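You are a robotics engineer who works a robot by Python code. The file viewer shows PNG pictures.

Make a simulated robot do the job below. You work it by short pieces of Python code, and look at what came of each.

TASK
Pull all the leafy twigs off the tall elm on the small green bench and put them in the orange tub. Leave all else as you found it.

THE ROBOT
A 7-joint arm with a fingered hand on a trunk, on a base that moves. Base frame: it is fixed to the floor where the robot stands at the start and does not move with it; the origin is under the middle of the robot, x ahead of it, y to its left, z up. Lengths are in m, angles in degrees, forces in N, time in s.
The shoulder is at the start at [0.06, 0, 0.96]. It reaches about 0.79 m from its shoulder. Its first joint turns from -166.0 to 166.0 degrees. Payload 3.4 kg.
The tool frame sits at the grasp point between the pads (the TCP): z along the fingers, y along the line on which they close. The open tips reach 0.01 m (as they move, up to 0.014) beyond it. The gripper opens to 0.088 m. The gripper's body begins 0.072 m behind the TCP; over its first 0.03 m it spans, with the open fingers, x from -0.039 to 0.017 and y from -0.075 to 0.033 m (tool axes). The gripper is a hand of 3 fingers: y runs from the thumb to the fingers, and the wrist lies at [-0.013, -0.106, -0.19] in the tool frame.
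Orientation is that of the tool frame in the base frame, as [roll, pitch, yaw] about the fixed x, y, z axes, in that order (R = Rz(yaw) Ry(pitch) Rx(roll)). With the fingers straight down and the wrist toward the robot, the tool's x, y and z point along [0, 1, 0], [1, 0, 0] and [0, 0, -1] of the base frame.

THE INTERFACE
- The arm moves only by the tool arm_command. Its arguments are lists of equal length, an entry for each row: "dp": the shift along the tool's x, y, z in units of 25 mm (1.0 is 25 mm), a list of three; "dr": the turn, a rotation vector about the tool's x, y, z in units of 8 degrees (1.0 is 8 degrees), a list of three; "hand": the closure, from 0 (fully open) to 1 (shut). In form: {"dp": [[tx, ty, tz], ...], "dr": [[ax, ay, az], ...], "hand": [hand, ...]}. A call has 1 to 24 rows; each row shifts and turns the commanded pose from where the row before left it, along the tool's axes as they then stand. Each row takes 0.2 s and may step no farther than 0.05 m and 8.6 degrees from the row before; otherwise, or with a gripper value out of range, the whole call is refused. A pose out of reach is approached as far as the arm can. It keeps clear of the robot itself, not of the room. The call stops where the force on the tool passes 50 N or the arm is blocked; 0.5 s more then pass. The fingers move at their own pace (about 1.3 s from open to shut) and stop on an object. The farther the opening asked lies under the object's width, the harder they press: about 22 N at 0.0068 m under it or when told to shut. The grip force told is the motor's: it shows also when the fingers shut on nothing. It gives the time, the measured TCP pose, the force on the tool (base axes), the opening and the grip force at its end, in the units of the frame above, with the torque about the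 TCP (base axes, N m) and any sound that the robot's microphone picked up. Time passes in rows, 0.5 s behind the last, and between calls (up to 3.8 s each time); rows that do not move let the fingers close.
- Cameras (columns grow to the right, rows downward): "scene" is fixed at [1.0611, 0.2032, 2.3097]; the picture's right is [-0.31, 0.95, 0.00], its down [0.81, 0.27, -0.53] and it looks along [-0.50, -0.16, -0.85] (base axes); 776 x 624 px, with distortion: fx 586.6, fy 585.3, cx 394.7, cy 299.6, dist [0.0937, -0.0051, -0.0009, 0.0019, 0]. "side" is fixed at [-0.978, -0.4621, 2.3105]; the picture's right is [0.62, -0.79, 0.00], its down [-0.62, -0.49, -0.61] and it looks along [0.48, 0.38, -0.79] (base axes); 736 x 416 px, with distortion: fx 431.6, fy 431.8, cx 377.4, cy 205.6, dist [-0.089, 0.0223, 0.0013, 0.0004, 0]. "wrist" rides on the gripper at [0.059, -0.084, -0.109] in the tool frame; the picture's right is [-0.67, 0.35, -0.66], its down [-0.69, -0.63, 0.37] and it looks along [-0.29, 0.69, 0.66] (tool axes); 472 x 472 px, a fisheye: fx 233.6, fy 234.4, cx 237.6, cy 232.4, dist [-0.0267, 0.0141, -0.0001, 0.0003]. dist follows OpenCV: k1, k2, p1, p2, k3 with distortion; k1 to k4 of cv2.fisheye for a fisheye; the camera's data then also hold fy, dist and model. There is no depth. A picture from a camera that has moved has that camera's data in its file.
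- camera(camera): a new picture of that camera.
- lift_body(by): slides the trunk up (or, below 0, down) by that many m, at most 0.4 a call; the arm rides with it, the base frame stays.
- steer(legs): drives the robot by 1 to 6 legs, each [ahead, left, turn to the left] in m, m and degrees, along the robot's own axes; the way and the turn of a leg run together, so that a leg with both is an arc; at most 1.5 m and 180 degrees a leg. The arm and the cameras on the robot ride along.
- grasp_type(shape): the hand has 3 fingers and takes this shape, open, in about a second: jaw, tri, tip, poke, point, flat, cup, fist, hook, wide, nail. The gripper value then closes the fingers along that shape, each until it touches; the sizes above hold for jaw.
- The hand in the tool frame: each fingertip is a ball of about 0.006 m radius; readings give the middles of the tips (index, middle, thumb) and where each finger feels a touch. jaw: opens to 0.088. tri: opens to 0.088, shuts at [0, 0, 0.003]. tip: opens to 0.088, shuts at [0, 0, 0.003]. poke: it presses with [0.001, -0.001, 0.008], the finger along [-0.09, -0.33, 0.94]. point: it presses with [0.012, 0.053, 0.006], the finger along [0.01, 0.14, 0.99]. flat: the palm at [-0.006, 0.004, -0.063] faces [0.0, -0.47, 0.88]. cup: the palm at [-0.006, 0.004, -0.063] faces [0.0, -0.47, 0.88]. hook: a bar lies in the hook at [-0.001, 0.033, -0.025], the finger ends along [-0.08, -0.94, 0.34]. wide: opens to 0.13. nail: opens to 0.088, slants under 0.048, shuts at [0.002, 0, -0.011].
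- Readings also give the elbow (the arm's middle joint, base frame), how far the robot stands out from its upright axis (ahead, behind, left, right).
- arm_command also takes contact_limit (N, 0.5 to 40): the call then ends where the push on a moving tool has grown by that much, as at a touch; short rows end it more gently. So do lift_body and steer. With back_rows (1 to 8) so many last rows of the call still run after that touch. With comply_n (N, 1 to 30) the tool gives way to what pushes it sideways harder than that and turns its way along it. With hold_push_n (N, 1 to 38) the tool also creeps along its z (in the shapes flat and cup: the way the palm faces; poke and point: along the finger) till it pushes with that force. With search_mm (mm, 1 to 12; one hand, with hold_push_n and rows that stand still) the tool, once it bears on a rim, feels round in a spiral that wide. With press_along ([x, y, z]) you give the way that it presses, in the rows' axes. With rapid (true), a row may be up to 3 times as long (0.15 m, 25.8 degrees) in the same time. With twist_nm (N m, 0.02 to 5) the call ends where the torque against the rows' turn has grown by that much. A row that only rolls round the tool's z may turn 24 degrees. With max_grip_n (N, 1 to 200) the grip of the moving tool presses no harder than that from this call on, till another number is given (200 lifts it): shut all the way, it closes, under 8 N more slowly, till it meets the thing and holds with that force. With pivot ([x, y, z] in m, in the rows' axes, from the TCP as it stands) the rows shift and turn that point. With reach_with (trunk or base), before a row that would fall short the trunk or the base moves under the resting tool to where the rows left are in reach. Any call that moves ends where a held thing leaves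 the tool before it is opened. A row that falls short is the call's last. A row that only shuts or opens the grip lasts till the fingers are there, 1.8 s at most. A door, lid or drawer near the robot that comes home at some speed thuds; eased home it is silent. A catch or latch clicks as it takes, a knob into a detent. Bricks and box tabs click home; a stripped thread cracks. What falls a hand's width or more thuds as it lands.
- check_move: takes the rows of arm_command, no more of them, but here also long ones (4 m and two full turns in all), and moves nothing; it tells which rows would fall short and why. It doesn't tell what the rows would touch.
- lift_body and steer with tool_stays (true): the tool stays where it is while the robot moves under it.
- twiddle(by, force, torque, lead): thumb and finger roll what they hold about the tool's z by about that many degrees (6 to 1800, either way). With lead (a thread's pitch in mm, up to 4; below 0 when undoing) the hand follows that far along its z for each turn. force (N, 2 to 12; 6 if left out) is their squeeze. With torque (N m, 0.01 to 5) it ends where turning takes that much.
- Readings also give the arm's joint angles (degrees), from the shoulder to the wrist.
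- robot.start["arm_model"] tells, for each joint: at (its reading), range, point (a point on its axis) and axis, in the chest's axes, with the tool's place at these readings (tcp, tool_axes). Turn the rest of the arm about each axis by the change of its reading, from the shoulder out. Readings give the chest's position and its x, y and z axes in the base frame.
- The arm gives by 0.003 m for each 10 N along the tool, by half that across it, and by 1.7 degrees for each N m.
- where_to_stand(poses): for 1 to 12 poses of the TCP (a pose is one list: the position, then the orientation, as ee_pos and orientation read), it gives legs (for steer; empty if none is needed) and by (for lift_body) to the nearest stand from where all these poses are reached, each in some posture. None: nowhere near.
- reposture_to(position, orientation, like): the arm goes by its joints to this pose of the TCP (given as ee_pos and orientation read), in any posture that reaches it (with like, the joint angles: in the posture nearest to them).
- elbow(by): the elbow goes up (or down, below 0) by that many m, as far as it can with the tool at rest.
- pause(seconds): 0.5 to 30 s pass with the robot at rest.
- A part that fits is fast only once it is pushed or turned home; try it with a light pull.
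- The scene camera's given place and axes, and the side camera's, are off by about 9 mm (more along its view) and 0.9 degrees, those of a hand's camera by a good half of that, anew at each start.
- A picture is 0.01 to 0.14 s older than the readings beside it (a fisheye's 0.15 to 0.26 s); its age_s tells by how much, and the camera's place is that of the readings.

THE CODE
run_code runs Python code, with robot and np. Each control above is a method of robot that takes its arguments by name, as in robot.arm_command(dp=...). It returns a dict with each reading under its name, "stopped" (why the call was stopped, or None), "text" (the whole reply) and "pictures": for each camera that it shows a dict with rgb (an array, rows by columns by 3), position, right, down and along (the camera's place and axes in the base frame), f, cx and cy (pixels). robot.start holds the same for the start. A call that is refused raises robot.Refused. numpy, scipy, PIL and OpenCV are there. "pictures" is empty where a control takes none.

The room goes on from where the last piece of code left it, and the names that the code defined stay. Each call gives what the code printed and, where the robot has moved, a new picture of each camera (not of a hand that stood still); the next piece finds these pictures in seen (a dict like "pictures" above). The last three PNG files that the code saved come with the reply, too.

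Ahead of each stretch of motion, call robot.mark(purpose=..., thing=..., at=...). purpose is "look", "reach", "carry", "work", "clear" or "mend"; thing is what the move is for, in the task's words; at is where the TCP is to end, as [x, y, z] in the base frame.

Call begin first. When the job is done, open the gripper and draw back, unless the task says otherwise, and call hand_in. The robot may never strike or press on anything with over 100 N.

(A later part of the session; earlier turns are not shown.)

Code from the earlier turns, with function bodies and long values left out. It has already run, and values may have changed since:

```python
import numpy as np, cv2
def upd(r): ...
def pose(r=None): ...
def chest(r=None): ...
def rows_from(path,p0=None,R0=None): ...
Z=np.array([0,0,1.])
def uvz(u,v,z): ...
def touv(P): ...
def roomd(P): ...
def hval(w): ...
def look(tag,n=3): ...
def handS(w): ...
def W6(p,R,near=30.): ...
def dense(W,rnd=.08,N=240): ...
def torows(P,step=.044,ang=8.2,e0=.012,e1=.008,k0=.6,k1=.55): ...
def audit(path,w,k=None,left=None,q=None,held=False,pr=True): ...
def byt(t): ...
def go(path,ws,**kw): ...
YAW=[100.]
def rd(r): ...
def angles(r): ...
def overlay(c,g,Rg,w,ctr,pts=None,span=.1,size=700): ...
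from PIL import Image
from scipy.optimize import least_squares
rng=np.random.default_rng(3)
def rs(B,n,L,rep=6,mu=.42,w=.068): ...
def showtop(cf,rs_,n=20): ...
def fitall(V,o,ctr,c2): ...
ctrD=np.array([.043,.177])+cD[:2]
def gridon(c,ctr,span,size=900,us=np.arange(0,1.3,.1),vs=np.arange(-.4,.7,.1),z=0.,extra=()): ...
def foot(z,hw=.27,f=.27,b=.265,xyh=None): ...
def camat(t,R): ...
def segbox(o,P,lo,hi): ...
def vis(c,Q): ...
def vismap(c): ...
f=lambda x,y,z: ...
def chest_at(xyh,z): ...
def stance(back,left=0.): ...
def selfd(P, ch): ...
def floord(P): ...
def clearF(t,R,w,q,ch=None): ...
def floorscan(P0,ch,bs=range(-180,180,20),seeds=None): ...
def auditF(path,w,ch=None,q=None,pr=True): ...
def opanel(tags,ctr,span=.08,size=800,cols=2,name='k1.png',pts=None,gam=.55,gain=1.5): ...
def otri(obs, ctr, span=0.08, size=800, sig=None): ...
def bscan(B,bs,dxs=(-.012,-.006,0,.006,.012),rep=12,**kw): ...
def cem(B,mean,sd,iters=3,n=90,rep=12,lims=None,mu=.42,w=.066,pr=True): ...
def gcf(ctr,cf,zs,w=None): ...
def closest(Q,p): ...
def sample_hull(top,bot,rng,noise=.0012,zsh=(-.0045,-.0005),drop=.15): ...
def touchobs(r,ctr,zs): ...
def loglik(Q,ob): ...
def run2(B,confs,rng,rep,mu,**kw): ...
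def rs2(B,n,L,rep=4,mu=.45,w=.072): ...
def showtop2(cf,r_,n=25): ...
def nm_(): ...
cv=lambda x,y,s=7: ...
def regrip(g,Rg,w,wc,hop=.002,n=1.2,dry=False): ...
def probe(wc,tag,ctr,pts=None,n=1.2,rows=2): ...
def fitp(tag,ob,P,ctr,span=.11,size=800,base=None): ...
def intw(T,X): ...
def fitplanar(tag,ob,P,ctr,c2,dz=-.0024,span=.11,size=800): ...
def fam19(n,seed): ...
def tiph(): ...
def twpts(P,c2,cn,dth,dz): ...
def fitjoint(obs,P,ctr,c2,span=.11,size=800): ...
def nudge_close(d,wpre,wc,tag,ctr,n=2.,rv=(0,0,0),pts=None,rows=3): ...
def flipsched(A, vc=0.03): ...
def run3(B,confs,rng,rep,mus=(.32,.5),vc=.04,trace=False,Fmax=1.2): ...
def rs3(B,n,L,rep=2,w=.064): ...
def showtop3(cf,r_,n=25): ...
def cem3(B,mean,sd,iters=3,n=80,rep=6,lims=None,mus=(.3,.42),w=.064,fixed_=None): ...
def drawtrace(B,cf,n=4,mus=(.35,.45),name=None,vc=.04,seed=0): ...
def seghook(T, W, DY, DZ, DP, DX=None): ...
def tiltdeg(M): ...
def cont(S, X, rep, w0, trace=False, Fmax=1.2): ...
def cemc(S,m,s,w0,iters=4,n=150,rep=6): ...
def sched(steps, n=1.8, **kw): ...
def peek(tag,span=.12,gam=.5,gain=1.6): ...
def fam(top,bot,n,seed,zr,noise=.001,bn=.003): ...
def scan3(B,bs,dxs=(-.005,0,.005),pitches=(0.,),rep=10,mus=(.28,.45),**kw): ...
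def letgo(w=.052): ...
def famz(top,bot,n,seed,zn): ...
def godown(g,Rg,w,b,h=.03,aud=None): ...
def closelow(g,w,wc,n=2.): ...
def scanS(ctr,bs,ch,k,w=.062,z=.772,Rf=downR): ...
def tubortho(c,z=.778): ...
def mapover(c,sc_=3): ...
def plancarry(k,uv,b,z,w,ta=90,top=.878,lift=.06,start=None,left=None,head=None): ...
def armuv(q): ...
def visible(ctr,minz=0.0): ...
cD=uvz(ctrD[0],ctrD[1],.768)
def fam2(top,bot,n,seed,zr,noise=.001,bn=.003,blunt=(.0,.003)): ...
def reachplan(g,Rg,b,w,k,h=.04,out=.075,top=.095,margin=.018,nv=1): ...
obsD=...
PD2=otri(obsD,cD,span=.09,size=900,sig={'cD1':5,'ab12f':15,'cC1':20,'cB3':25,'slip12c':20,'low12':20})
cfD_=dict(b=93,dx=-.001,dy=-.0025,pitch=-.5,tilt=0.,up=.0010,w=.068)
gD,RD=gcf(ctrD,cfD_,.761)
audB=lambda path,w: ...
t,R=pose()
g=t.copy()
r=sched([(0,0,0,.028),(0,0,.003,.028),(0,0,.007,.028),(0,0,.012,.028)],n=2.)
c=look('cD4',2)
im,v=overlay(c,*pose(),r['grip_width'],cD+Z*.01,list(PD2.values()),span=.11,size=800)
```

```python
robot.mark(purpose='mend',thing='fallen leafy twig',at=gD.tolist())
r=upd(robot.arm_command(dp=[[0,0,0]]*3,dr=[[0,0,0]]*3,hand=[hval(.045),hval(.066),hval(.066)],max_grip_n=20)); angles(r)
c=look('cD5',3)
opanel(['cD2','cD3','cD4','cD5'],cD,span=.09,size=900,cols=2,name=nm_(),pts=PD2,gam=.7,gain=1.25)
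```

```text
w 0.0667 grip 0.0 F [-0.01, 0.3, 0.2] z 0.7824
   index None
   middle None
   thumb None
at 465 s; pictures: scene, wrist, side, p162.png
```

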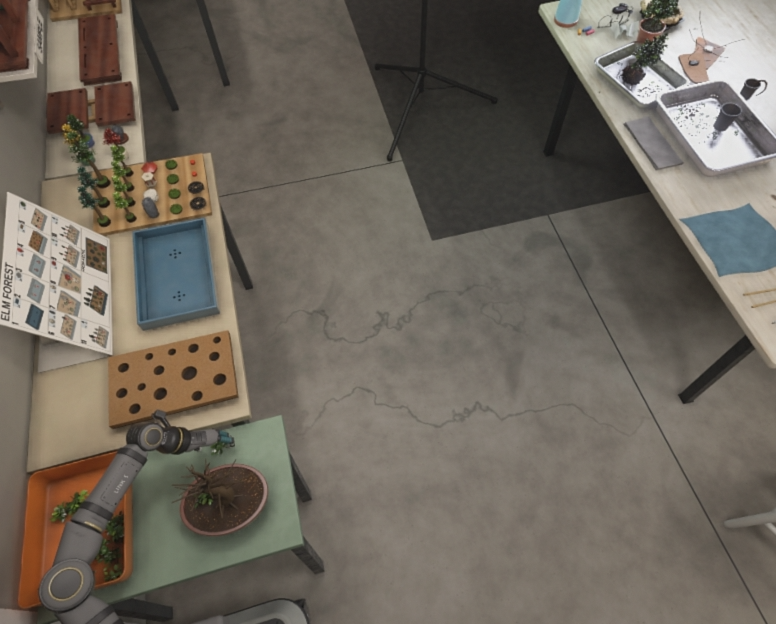

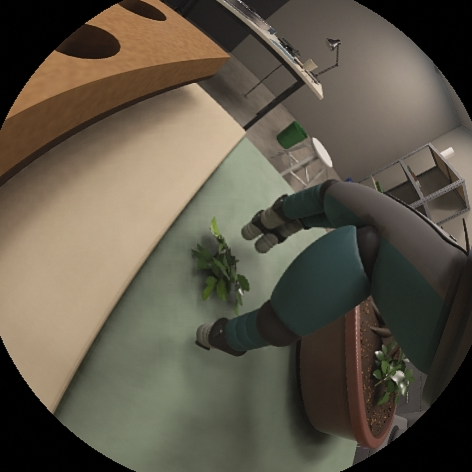

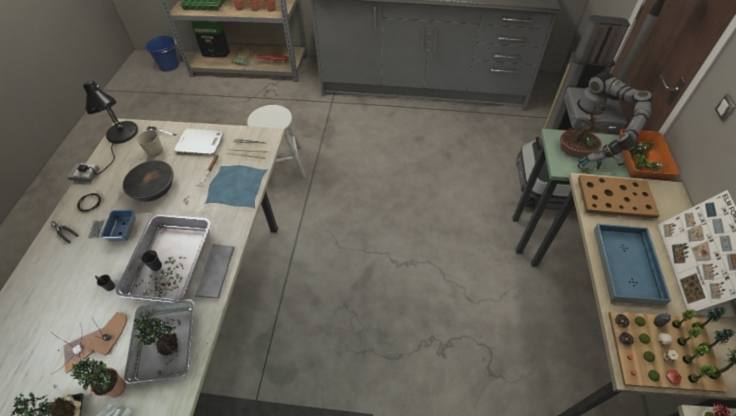

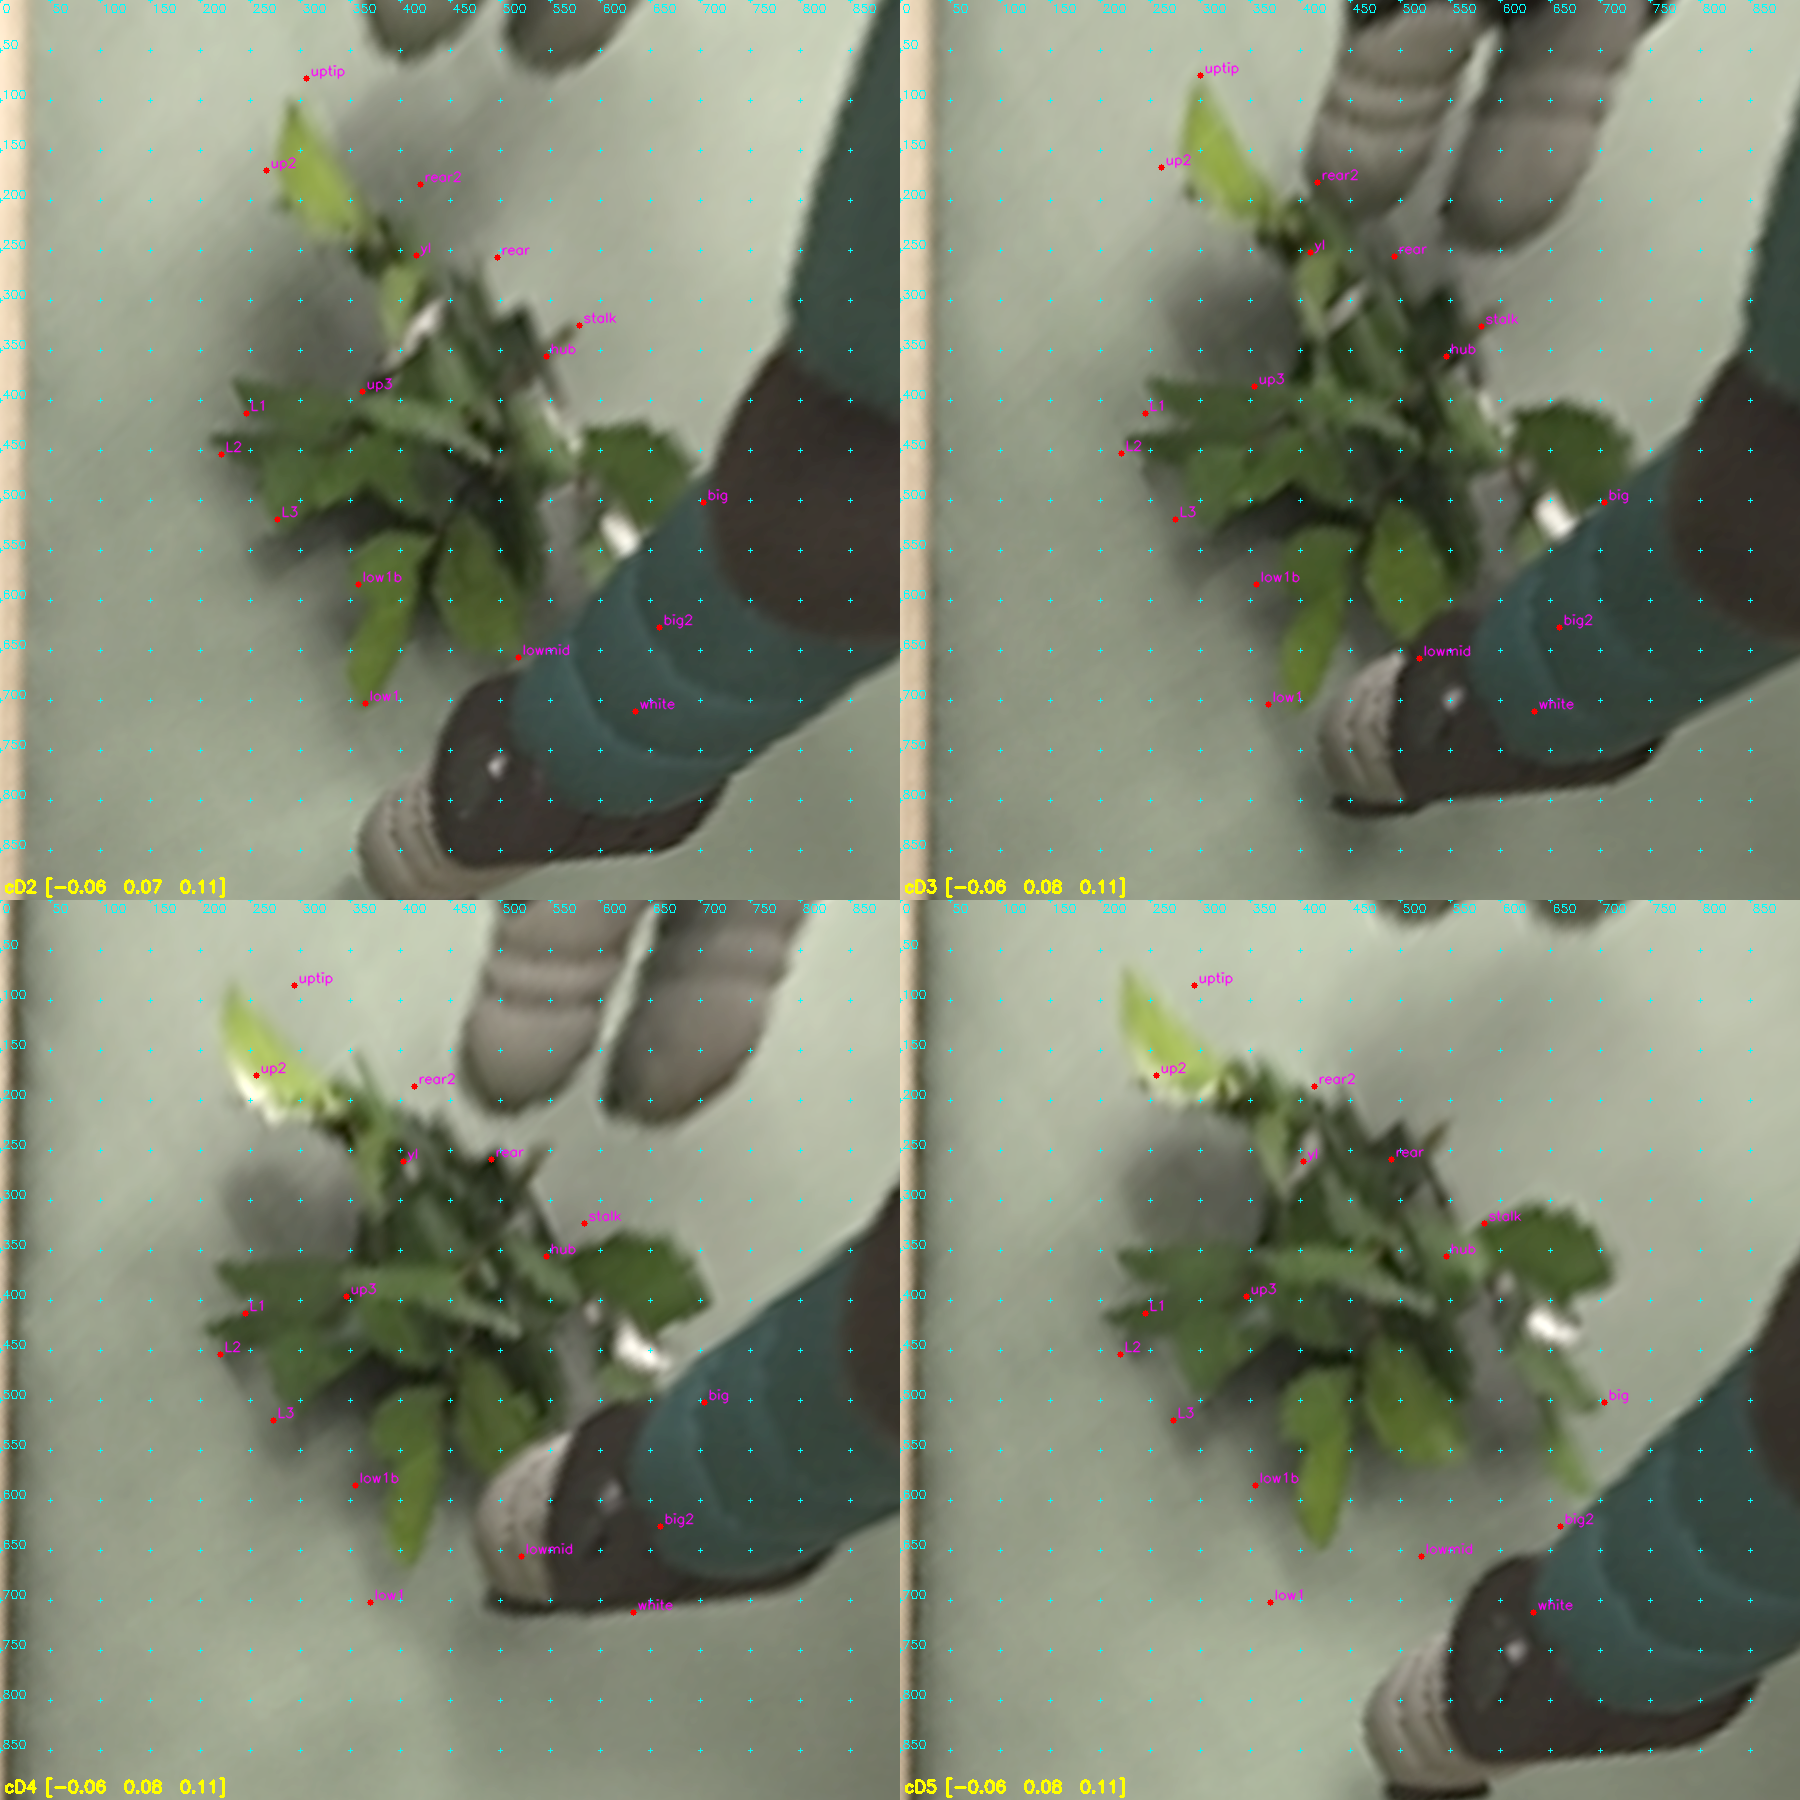

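```python
o2={k:dict(v) for k,v in obsD.items()}
for k in ('ab12f','cC1','cB3','slip12c','low12'):
    for n_ in ('rear2','rear'): o2[k][n_+'h']=o2[k].pop(n_)
    o2[k].pop('L1',None)
o2['cD1'].pop('up2')
o2['cD2']=dict(uptip=(292,95),rear2=(385,215),rear=(470,262),stalk=(578,328),low1=(362,708),lowmid=(510,655),L1=(232,380),L2=(210,440),L3=(272,525),up3=(355,405),yl=(405,268),up2=(275,205))
PD3=otri(o2,cD,span=.09,size=900,sig={'cD1':5,'cD2':5,'ab12f':15,'cC1':20,'cB3':25,'slip12c':20,'low12':20})
o5=dict(uptip=(225,65),low1=(420,652),lowmid=(560,560),L1=(215,352),L2=(200,420),stalk=(548,222),big=(715,385),big2=(700,505),white=(690,598),up3=(362,370))
def planar(P,o,tag,ctr,span=.09,size=900):
    c=touv(np.array(byt(tag)['position']))-touv(ctr); X={k:touv(p)-touv(ctr) for k,p in P.items()}
    def mv(x,p): a=np.radians(x[0]); return np.r_[np.cos(a)*p[0]-np.sin(a)*p[1]+x[1]*1e-3,np.sin(a)*p[0]+np.cos(a)*p[1]+x[2]*1e-3,p[2]]
    pr=lambda p:(c[:2]+(p[:2]-c[:2])*c[2]/(c[2]-p[2]))/(span/size)+size/2
    s=least_squares(lambda x:np.concatenate([(pr(mv(x,X[k]))-uv)/8 for k,uv in o.items()]),np.zeros(3),loss='soft_l1')
    print('turn,du,dv',s.x.round(1),dict(zip(o,(s.fun.reshape(-1,2)*8).round().astype(int).tolist())))
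    return {k:uvz(*(mv(s.x,p)+touv(ctr))) for k,p in X.items()},s.x
PD4,mvD=planar(PD3,o5,'cD5',cD)
```

```text
L1 [-19.5 -10.3   2.6] {'cD1': [-2, -2], 'cD2': [2, 2]}
L2 [-23.8   0.3   7.7] {'cD1': [-4, 18], 'ab12f': [-3, -4], 'cC1': [-4, -22], 'cB3': [16, -11], 'slip12c': [30, -10], 'low12': [1, 17], 'cD2': [2, 9]}
L3 [-19.    9.3  10.2] {'cD1': [6, 1], 'ab12f': [-3, 0], 'cC1': [-14, 0], 'cD2': [-1, -1]}
big [26.4  4.4  5.3] {'cD1': [2, 2], 'ab12f': [-5, 3], 'slip12c': [7, -10], 'low12': [-3, 1]}
big2 [22.2 16.8  4.9] {'cD1': [3, -1], 'ab12f': [-1, 0], 'cB3': [4, 12], 'slip12c': [-9, -7], 'low12': [0, 0]}
hub [ 9.8 -9.7  6.2] {'cD1': [1, -1], 'ab12f': [-1, 1]}
low1 [-5.6 23.   1.2] {'cD1': [0, -2], 'ab12f': [3, -5], 'cC1': [0, 0], 'cB3': [-5, 9], 'slip12c': [-1, 10], 'low12': [3, -10], 'cD2': [-1, 0]}
low1b [-10.7  14.9   9.2] {'cD1': [0, 0], 'ab12f': [0, 0]}
lowmid [ 9.1 18.5  2.8] {'cD1': [-4, 4], 'ab12f': [0, -3], 'cB3': [13, 3], 'low12': [-2, -9], 'cD2': [0, 3]}
rear [  0.8 -16.5   9.6] {'cD1': [-2, -2], 'cD2': [2, 2]}
rear2 [ -5.7 -23.8   6.5] {'cD1': [-2, -2], 'cD2': [2, 2]}
rear2h [ -6.1 -21.8  12. ] {'ab12f': [3, 9], 'cC1': [-2, -4], 'cB3': [-7, -18], 'slip12c': [12, 1], 'low12': [-2, 4]}
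rearh [  2.2 -11.6  13.9] {'ab12f': [3, 0], 'cC1': [-4, 0], 'cB3': [-22, -28], 'slip12c': [1, 0], 'low12': [27, 33]}
stalk [ 16.5 -16.4   1.8] {'cD1': [5, -3], 'ab12f': [-1, 0], 'slip12c': [-2, 2], 'low12': [2, -1], 'cD2': [-3, 2]}
up2 [-23.1 -15.3  18.6] {'ab12f': [20, 17], 'cC1': [6, 17], 'slip12c': [-8, -15], 'cD2': [-9, -16]}
up3 [-17.1   6.6  22.5] {'cD1': [-1, 10], 'ab12f': [-4, -2], 'slip12c': [5, 4], 'low12': [-6, 3], 'cD2': [2, -5]}
uptip [-20.3 -24.5  18.5] {'cD1': [-3, -7], 'ab12f': [1, 4], 'cC1': [21, 18], 'slip12c': [-7, 6], 'cD2': [5, -9]}
white [16.7 27.3  8.9] {'cD1': [1, -1], 'ab12f': [-8, -8], 'cC1': [17, 17], 'cB3': [2, 1], 'slip12c': [3, 3], 'low12': [-4, -1]}
yl [-10.6  -8.6  18.4] {'cD1': [-3, 5], 'ab12f': [2, 8], 'cD2': [1, -2]}
{'cD1': [1.0, 1.0], 'ab12f': [0.0, -17.0], 'cC1': [13.0, -26.0], 'cB3': [18.0, 9.0], 'slip12c': [-10.0, 13.0], 'low12': [9.0, -33.0], 'cD2': [-3.0, 1.0]}
turn,du,dv [-12.8   0.1  -7.2] {'uptip': [10, 3], 'low1': [-1, -8], 'lowmid': [-6, 3], 'L1': [9, 3], 'L2': [21, 9], 'stalk': [-3, 5], 'big': [-10, -10], 'big2': [-11, 1], 'white': [-3, -1], 'up3': [4, -7]}
at 465 s; pictures: none, as the robot has not moved
```

```python
ctrD2=np.array([ctrD[0]+.0001,ctrD[1]-.0072]); a=np.radians(mvD[0]); Rm=np.array([[np.cos(a),-np.sin(a),0],[np.sin(a),np.cos(a),0],[0,0,1]])
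topD=np.array([touv(p)-[ctrD2[0],ctrD2[1],.761] for k,p in PD4.items() if k not in('rear2h',)]+[Rm@[.008,.003,.016]])
botD2=np.array([[-.008,.004,0],[0,.014,0],[.008,.002,0],[-.006,-.008,0.]])@Rm.T
BD3=fam2(topD,botD2,16,5,(-.0015,.001),noise=.0011)
bs=list(range(55,131,10))
dxs=(-.012,-.008,-.004,0,.004,.008,.012)
A1=scan3(BD3,bs,dxs=dxs,pitches=(0.,),rep=12,up=.0008,dz=0.,w=.072)
A2=scan3(BD3,bs,dxs=dxs,pitches=(0.,),rep=12,up=.0008,dz=.014,w1=.030,w2=.018,w=.072)
for b,a1,a2 in zip(bs,A1,A2): print(b,a1.round(1),a2.round(1))
scanS(ctrD2,[55,60,65,70,125,130],chest(),6,w=.066)
```

```text
55 [0.  0.  0.2 0.2 0.2 0.  0. ] [0.  0.1 0.6 0.8 0.8 0.  0. ]
65 [0.  0.1 0.2 0.5 0.4 0.1 0. ] [0.  0.1 0.2 0.6 0.3 0.3 0. ]
75 [0.  0.2 0.2 0.2 0.2 0.1 0. ] [0.  0.  0.2 0.6 0.3 0.2 0.1]
85 [0.  0.1 0.2 0.1 0.2 0.2 0. ] [0.  0.1 0.3 0.5 0.3 0.1 0.1]
95 [0.  0.  0.1 0.1 0.3 0.2 0.1] [0.  0.  0.2 0.3 0.4 0.4 0.2]
105 [0.  0.  0.  0.1 0.  0.  0. ] [0.  0.  0.1 0.2 0.5 0.2 0.1]
115 [0.  0.  0.  0.  0.  0.1 0. ] [0.  0.  0.  0.1 0.2 0.3 0.3]
125 [0.  0.  0.1 0.  0.  0.  0. ] [0.  0.  0.3 0.4 0.4 0.3 0.2]
  b 55 hand: wood 10 side 1 arm (11, 53, [-41, 61, -71, 94, 50, 36, 19])
  b 60 hand: wood 18 side 4 arm (19, 52, [-42, 66, -76, 92, 52, 41, 24])
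  b 65 hand: wood 25 side 8 arm (27, 47, [-43, 71, -79, 90, 52, 46, 30])
  b 70 hand: wood 33 side 11 arm (30, 59, [-32, 51, -53, 88, 8, 39, 62])
  b 125 hand: wood 80 side 13 arm (30, 23, [-11, 70, -43, 41, 5, 92, 112])
  b 130 hand: wood 80 side 10 arm (30, 16, [-10, 76, -56, 33, 20, 99, 112])
at 465 s; pictures: none, as the robot has not moved
```

```python
cfD=cem3(BD3,dict(b=68,dx=0.001,pitch=0,tilt=0,up=.001,w1=.030,w2=.018,dz=.013,sy=0.,dp=0.),dict(b=10,dx=.004,pitch=4,tilt=4,up=.001,w1=.005,w2=.005,dz=.005,sy=.003,dp=5),iters=6,n=100,rep=8,lims=dict(b=(60,115),up=(.0007,.02)),w=.07)
print(cfD)
print((run3(BD3,[cfD]*3,rng,16,(.28,.45))>0).mean())
drawtrace(BD3,cfD,n=4)
```

```text
0 mean 0.23 elite 0.59 {'b': (64.7, 6.5), 'dx': (2.9, 3.1), 'pitch': (1.6, 2.9), 'tilt': (-1.5, 4.1), 'up': (1.3, 0.7), 'w1': (29.5, 5.1), 'w2': (18.8, 4.4), 'dz': (15.0, 4.8), 'sy': (0.1, 2.8), 'dp': (-0.5, 4.1)}
1 mean 0.35 elite 0.71 {'b': (62.6, 4.6), 'dx': (2.5, 2.6), 'pitch': (1.2, 2.4), 'tilt': (-1.1, 3.5), 'up': (1.2, 0.6), 'w1': (30.2, 4.3), 'w2': (18.3, 4.2), 'dz': (14.9, 4.0), 'sy': (-0.2, 2.7), 'dp': (0.1, 4.0)}
2 mean 0.49 elite 0.81 {'b': (61.6, 3.4), 'dx': (2.3, 2.2), 'pitch': (1.5, 1.6), 'tilt': (-0.4, 2.8), 'up': (1.2, 0.6), 'w1': (31.7, 4.3), 'w2': (19.6, 3.8), 'dz': (15.1, 3.5), 'sy': (0.3, 2.1), 'dp': (0.8, 4.3)}
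3 mean 0.58 elite 0.87 {'b': (61.5, 2.6), 'dx': (1.4, 1.6), 'pitch': (1.6, 1.4), 'tilt': (-0.3, 2.2), 'up': (1.2, 0.5), 'w1': (31.9, 3.9), 'w2': (18.2, 3.9), 'dz': (15.7, 3.2), 'sy': (-0.6, 2.1), 'dp': (1.0, 4.4)}
4 mean 0.63 elite 0.91 {'b': (61.2, 2.0), 'dx': (1.3, 1.6), 'pitch': (1.2, 1.3), 'tilt': (-1.3, 2.2), 'up': (1.1, 0.5), 'w1': (31.9, 3.3), 'w2': (18.1, 3.2), 'dz': (16.3, 3.2), 'sy': (-0.4, 2.1), 'dp': (0.8, 4.3)}
5 mean 0.66 elite 0.90 {'b': (61.2, 1.4), 'dx': (1.6, 1.3), 'pitch': (1.4, 1.2), 'tilt': (-1.5, 2.4), 'up': (1.1, 0.4), 'w1': (32.1, 3.3), 'w2': (19.1, 2.8), 'dz': (16.6, 3.0), 'sy': (-0.6, 2.1), 'dp': (-0.0, 3.6)}
{'dy': 0.0, 'tilt': -1.4613482215238722, 'pitch': 1.3563418483982372, 'up': 0.0010552855101993283, 'w': 0.07, 'b': 61.2387676365993, 'dx': 0.0015525166308879102, 'w1': 0.03213055222976522, 'w2': 0.019059605437653417, 'dz': 0.01658021290229455, 'sy': -0.000649576191647417, 'dp': -0.028077759805460106}
0.9166666666666666
at 465 s; pictures: p163.png
```

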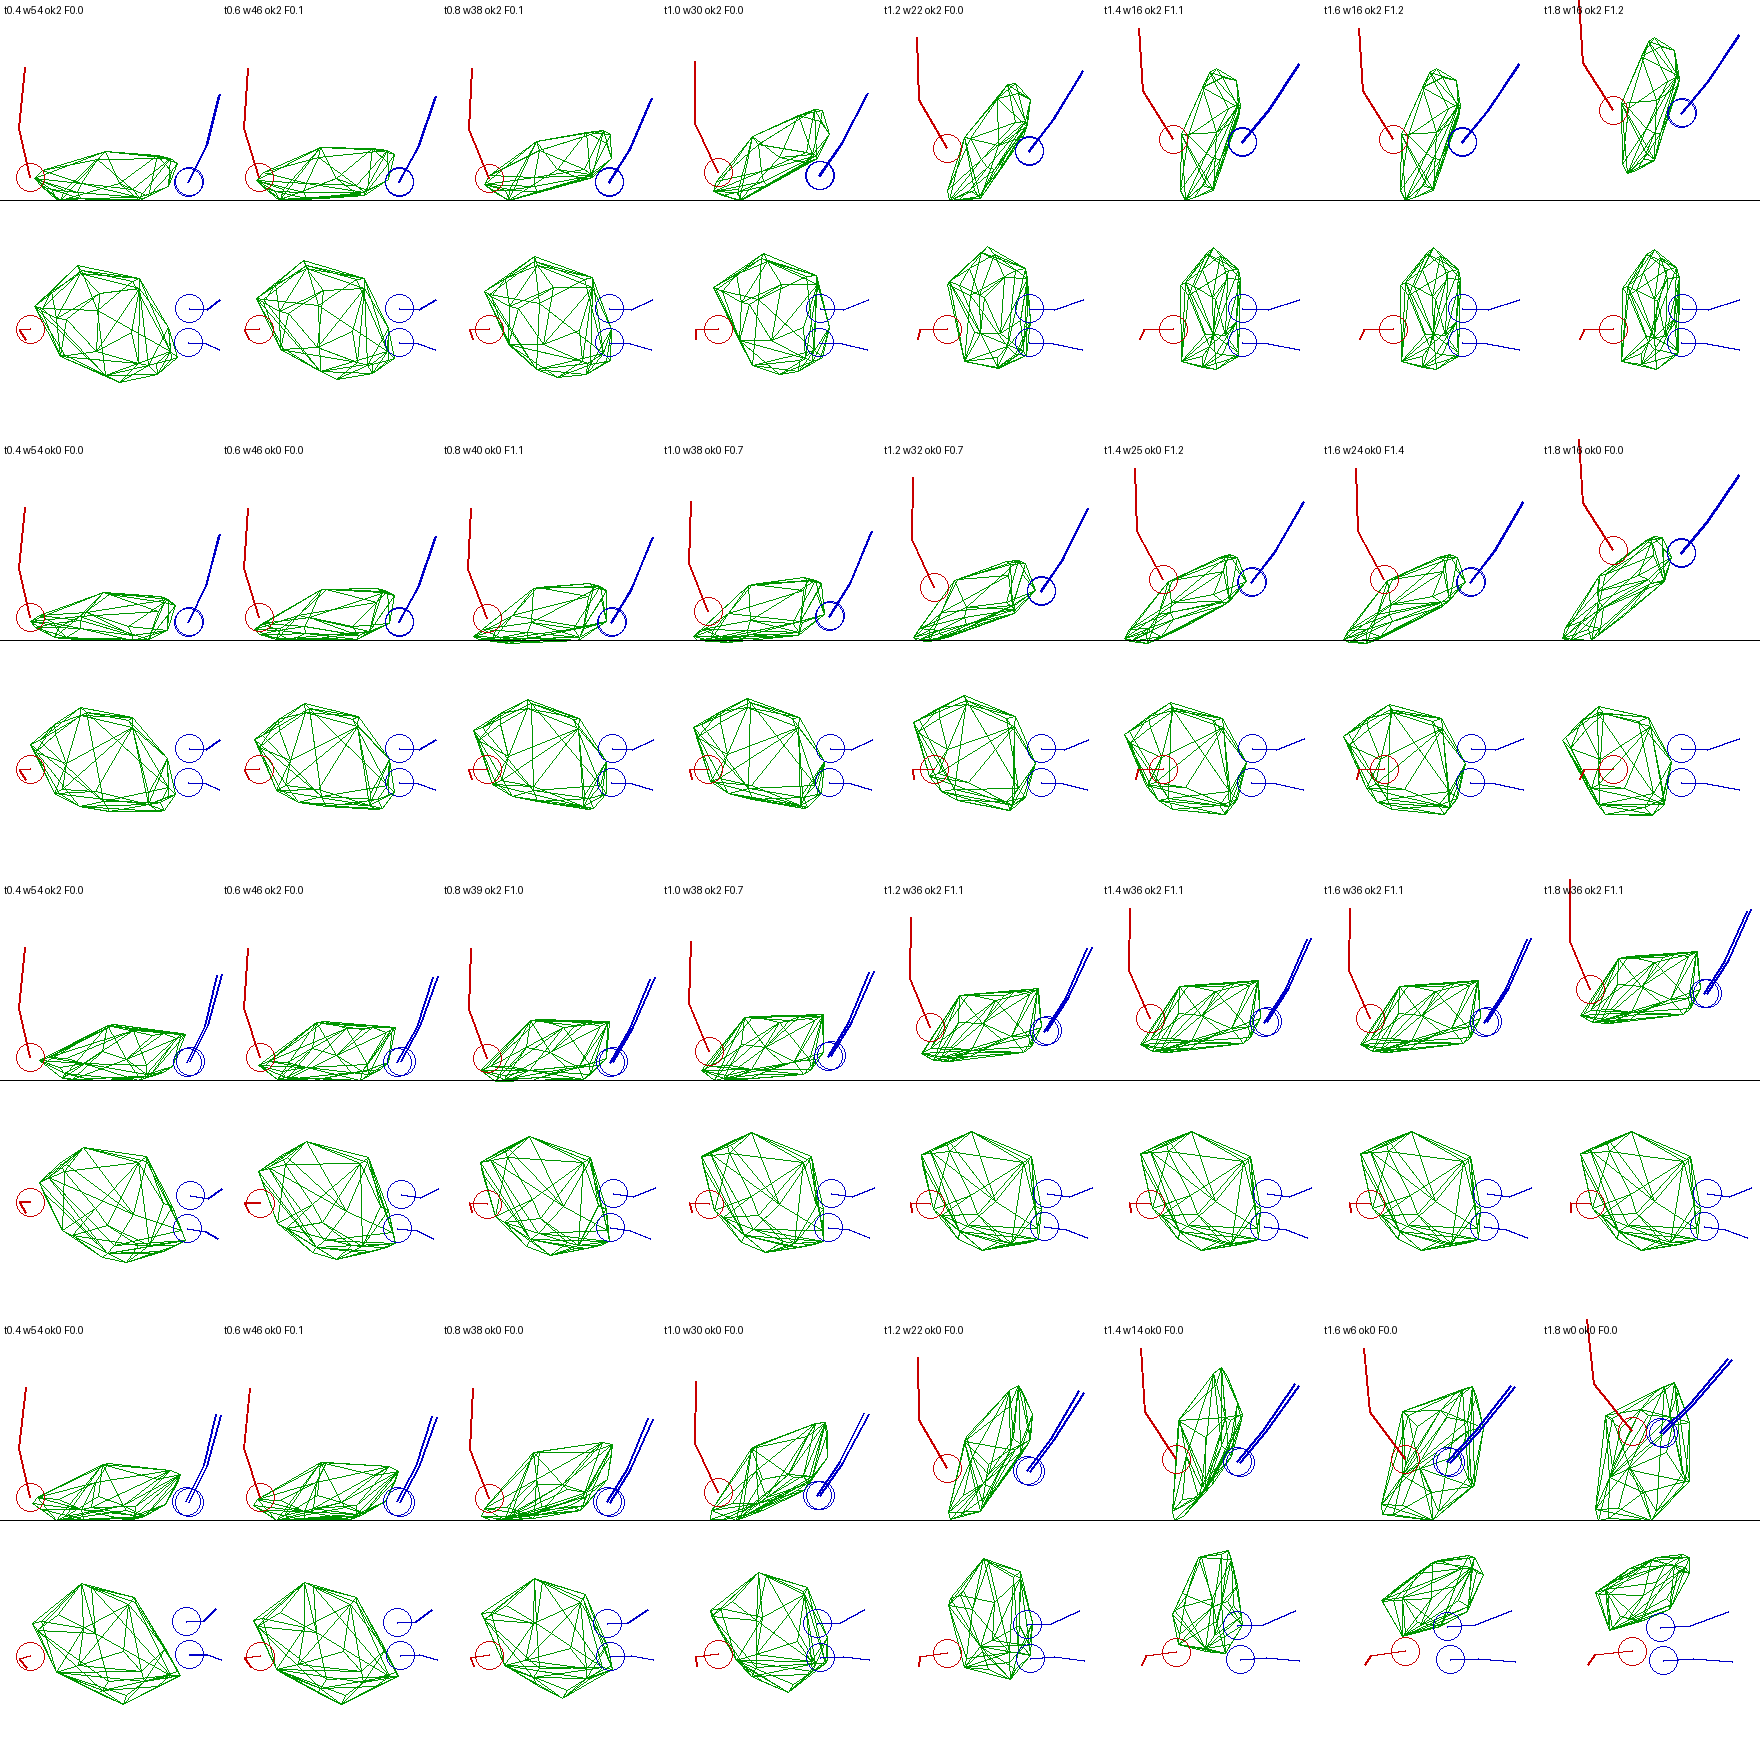

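```python
cfD_=dict(b=62,dx=.0015,dy=0.,pitch=.8,tilt=0.,up=.0008,w=.068)
gD,RD=gcf(ctrD2,cfD_,.761); print(touv(gD))
t,R=pose(); wg=W6(gD,RD,32.9-62)
path=torows(dense([W6(t,R,YAW[0]),wg+np.r_[0,0,.007,0,0,0],wg+np.r_[0,0,.001,0,0,0]],rnd=.004),step=.012,e0=.008,e1=.003,ang=7.)
o=audit(path,.069,6,left=[16]); print(o[0].T.round(3)); 
for p,R_ in path:
    H,nf=handS(.069); P=H[:,:3]@R_.T+p; m=P[:,2]>.79; d=roomd(P[m])-H[m,3]; i=d.argmin(); print(touv(p).round(4),'side %.4f'%d[i],touv(P[m][i]).round(3))
dp,dr=rows_from(path); print(robot.check_move(dp=dp,dr=dr,hand=[hval(.069)]*len(dp))['text'][:40])
```

```text
[0.0408 0.1705 0.772 ]
rows 6 clear wood/leaf/room [0.023 0.064 0.001] at [4 5 5] ikerr 0.0000 jump 8 margin 47 [-40.  61. -69.  91.  39.  39.  33.]
[[0.059 0.05  0.04  0.03  0.023 0.023]
 [0.085 0.08  0.076 0.071 0.066 0.064]
 [0.01  0.009 0.008 0.008 0.005 0.001]]
[0.0441 0.179  0.7817] side 0.0233 [0.036 0.133 0.792]
[0.0432 0.1767 0.781 ] side 0.0209 [0.028 0.13  0.809]
[0.0424 0.1745 0.7803] side 0.0148 [0.022 0.13  0.808]
[0.0415 0.1723 0.7795] side 0.0092 [0.017 0.13  0.807]
[0.0408 0.1705 0.7765] side 0.0046 [0.013 0.131 0.805]
[0.0408 0.1705 0.773 ] side 0.0041 [0.012 0.131 0.807]
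every row is in reach
fingertips at the
at 465 s; pictures: scene, wrist, side
```

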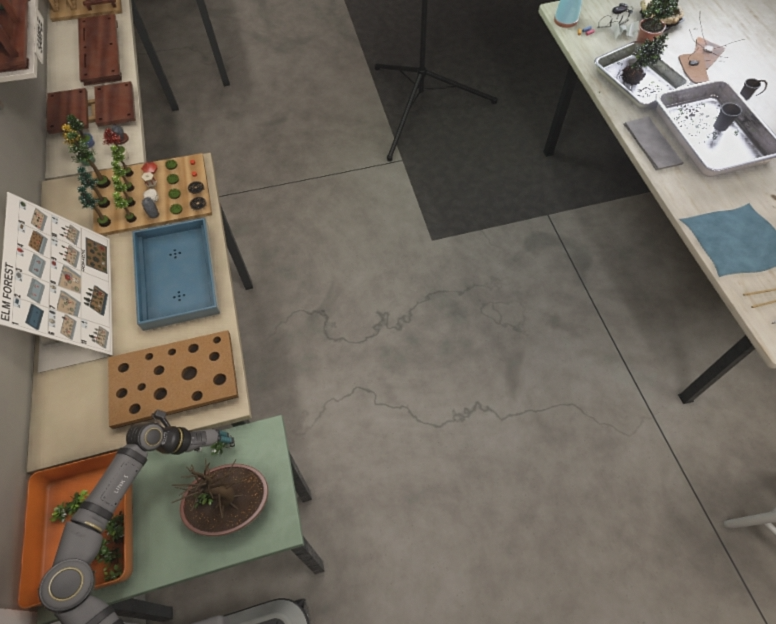

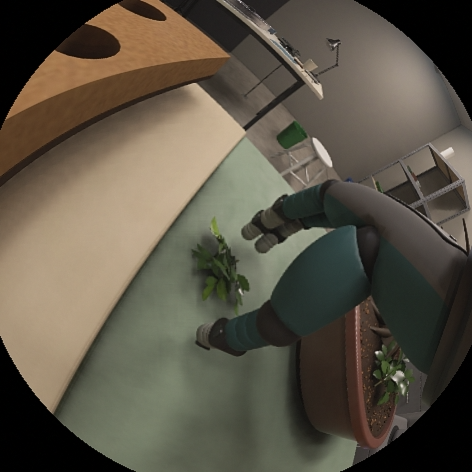

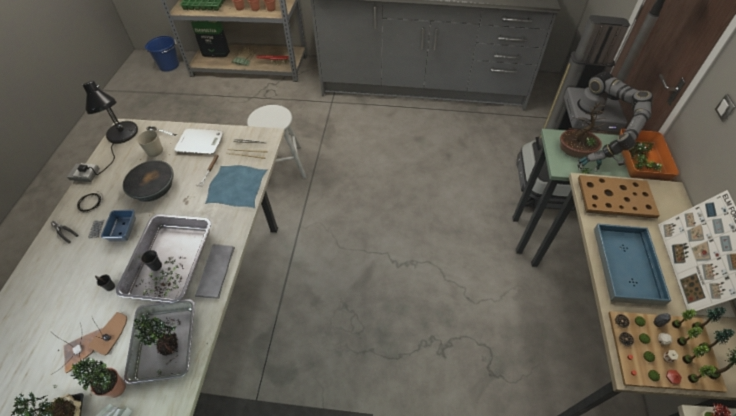

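```python
robot.mark(purpose='mend',thing='fallen leafy twig',at=gD.tolist())
r=go(path,.068,contact_limit=3.); YAW[0]=wg[3]; print(tiph(),r.get('touch'))
c=look('cD6',3); cD2_=uvz(ctrD2[0],ctrD2[1],.768)
im,v=overlay(c,*pose(),r['grip_width'],cD2_,list(PD4.values()),span=.11,size=800); Image.fromarray(im).save(nm_())
opanel(['cD5','cD6'],cD2_,span=.09,size=900,cols=2,name=nm_(),pts=PD4,gam=.7,gain=1.25)
```

```text
go: t 467.2 None err mm [-0.3  0.3 -0.9] deg 0.1 w 0.0686 grip 0.1 q [-39.  60. -68.  90.  38.  38.  34.] [] {}
[766.5 768.3 770.1] None
at 467 s; pictures: scene, wrist, side, p164.png, p165.png
```

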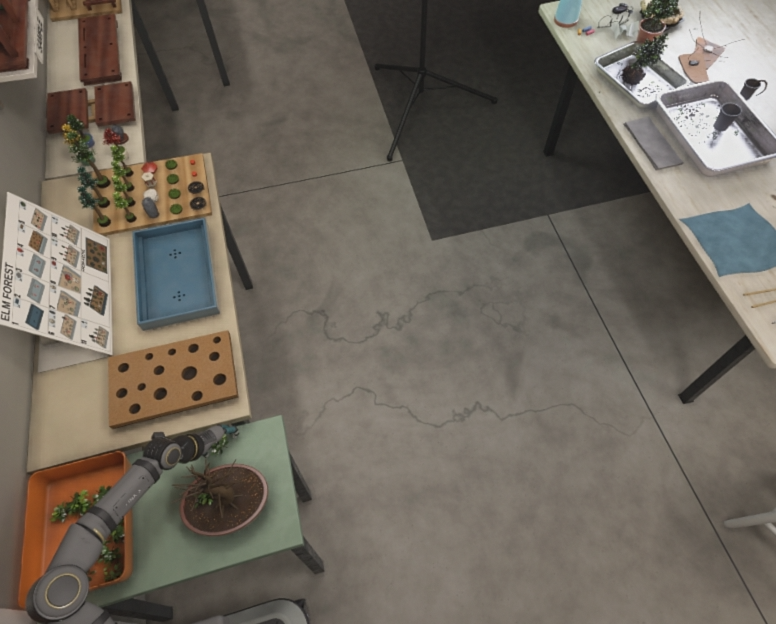

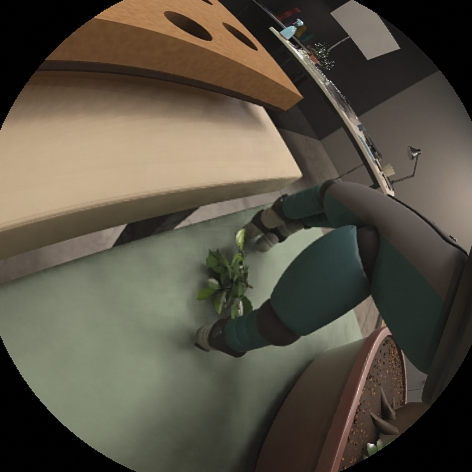

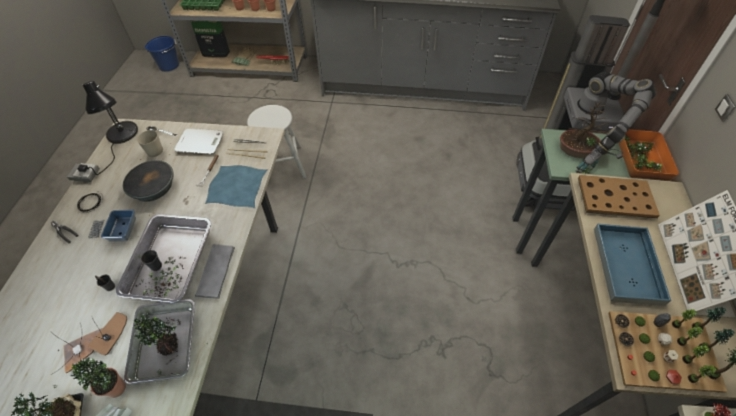

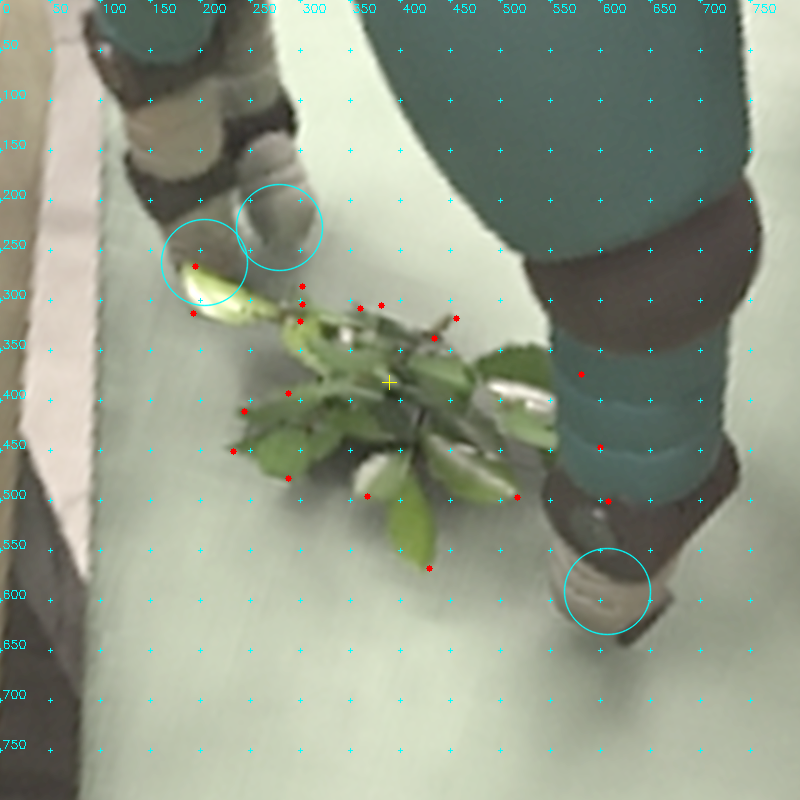

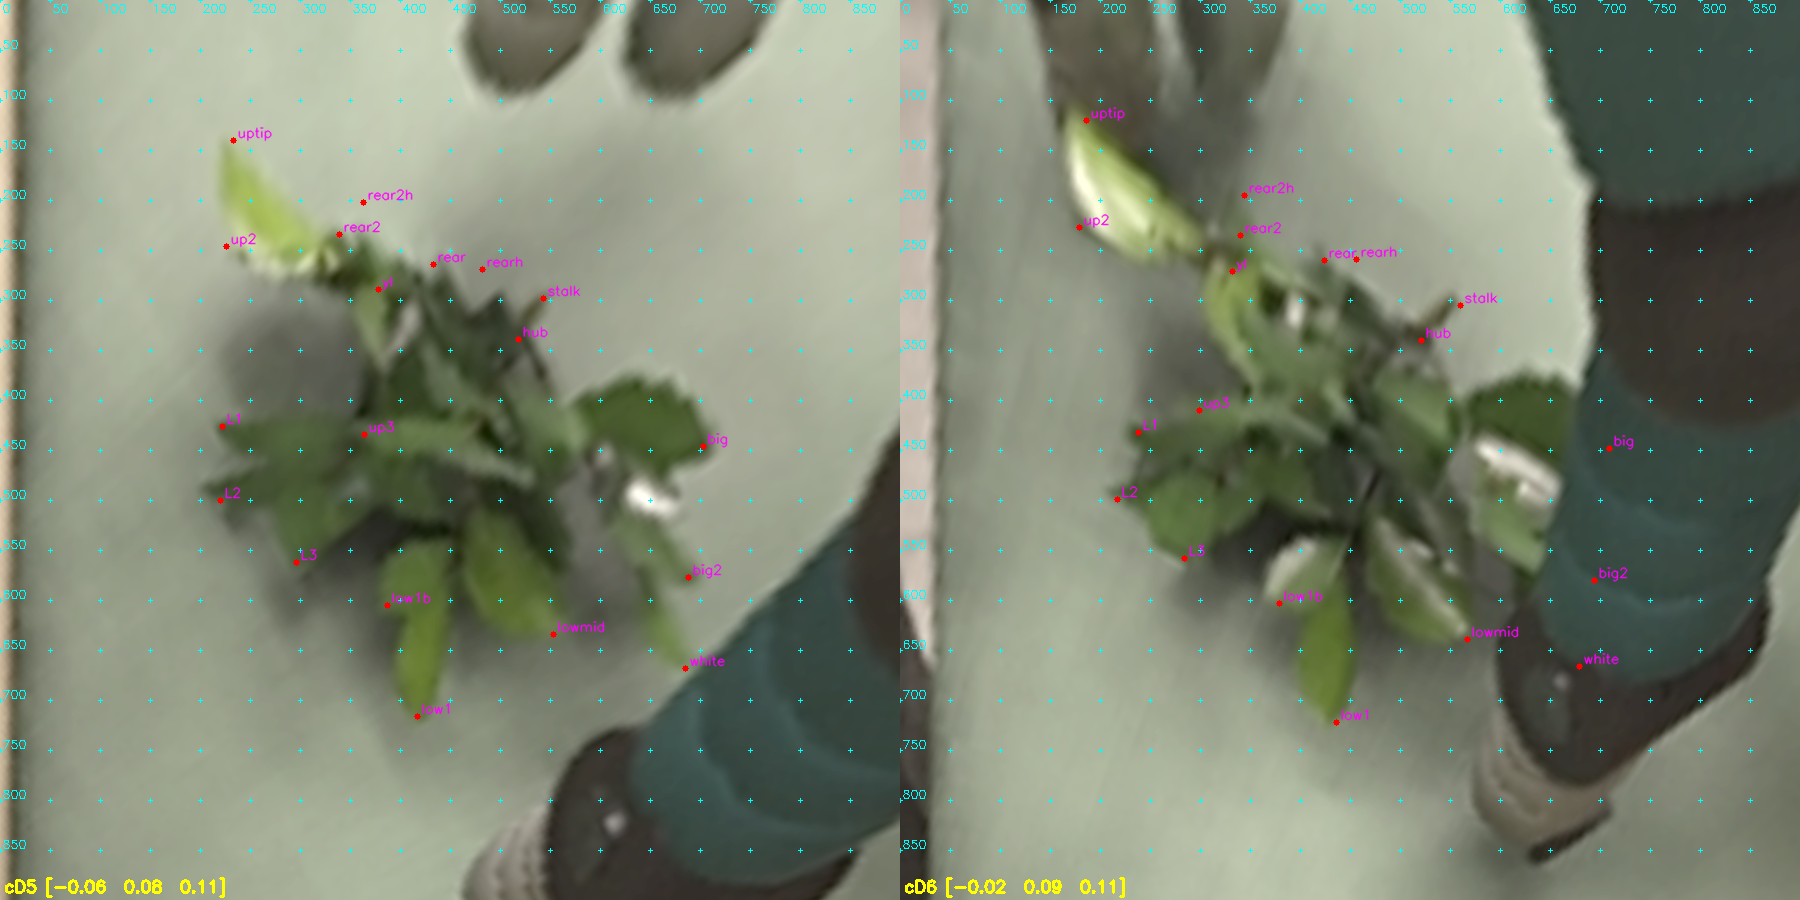

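```python
t,R=pose(); g=t.copy(); g[2]+=.0002
r=closelow(g,.068,.033,2.)
c=look('cD7',2)
im,v=overlay(c,*pose(),r['grip_width'],cD2_,list(PD4.values()),span=.11,size=800); Image.fromarray(im).save(nm_())
```

```text
w 0.0424 grip 2.3 F [0.2, 0.12, 0.36] z 0.7724
   index {'p': [5.8, 24.9, 4.6], 'lat': 11, 'down': 27}
   middle None
   thumb {'p': [-1.7, -23.7, 2.9], 'lat': -17, 'down': -5}
[[0.005, 0.0288, 0.0026], [-0.009, 0.0249, 0.0025], [-0.0003, -0.0282, 0.0033]] 469.4 None tips [769.4 769.5 769.5]
at 469 s; pictures: scene, wrist, side, p166.png
```

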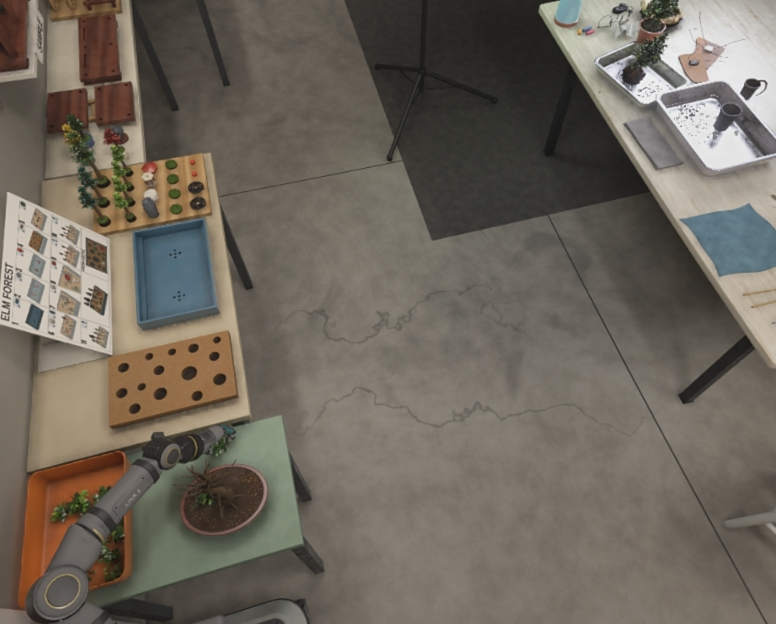

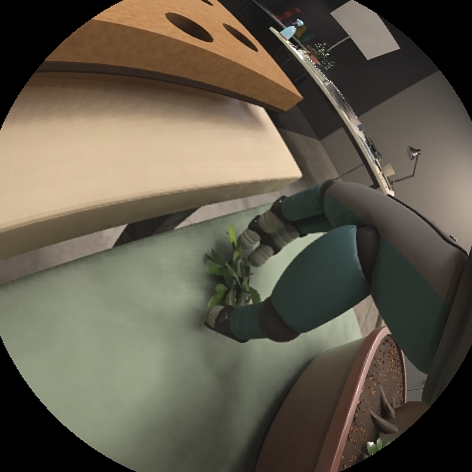

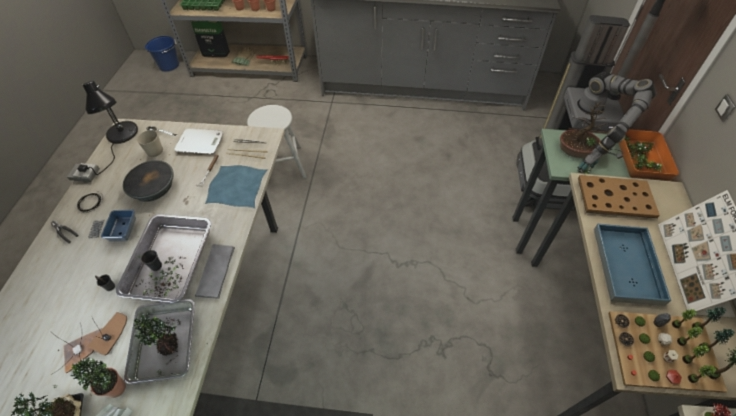

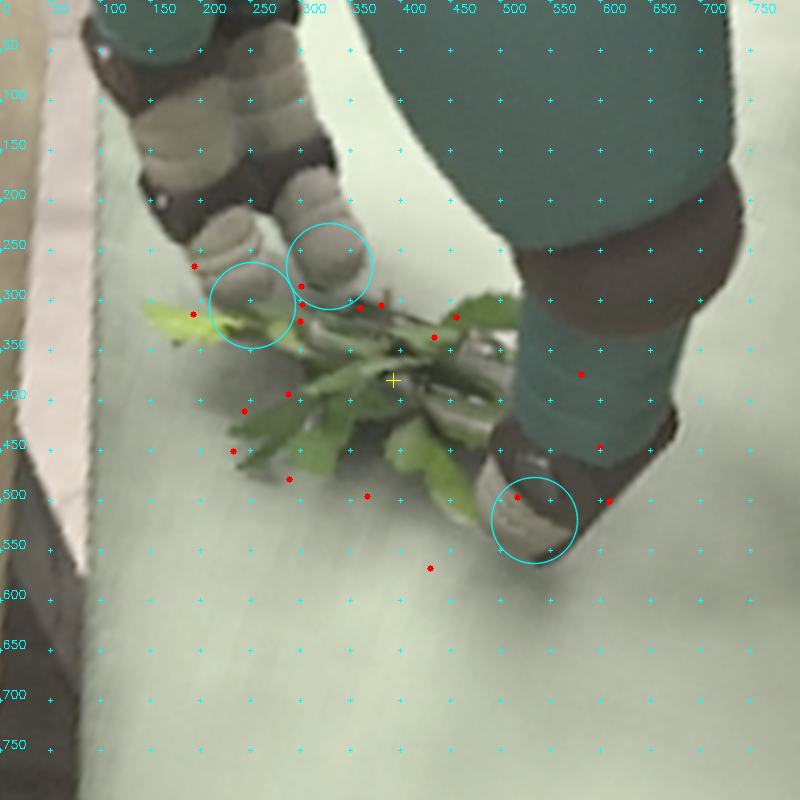

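```python
t,R=pose(); d=(np.r_[0,0,-.0017]@R+np.r_[.0015,0,0])/.025
r=upd(robot.arm_command(dp=[[0,0,0],d.tolist(),[0,0,0],[0,0,0],[0,0,0]],dr=[[0,0,0],[1.2/8,0,0],[0,0,0],[0,0,0],[0,0,0]],hand=[hval(.050),hval(.050),hval(.050),hval(.040),hval(.033)],max_grip_n=2.))
angles(r); print(r['fingertips'],r['t'],tiph())
c=look('cD8',2)
im,v=overlay(c,*pose(),r['grip_width'],cD2_,list(PD4.values()),span=.11,size=800); Image.fromarray(im).save(nm_())
```

```text
w 0.0444 grip 2.1 F [0.02, 0.26, 0.77] z 0.7718
   index {'p': [6.3, 24.2, 5.6], 'lat': 15, 'down': 33}
   middle None
   thumb {'p': [0.2, -24.4, 3.6], 'lat': 4, 'down': 6}
[[0.005, 0.0288, 0.0026], [-0.0094, 0.0282, 0.0029], [-0.0002, -0.0301, 0.003]] 471.8 [768.4 768.1 769.6]
at 472 s; pictures: scene, wrist, side, p167.png
```

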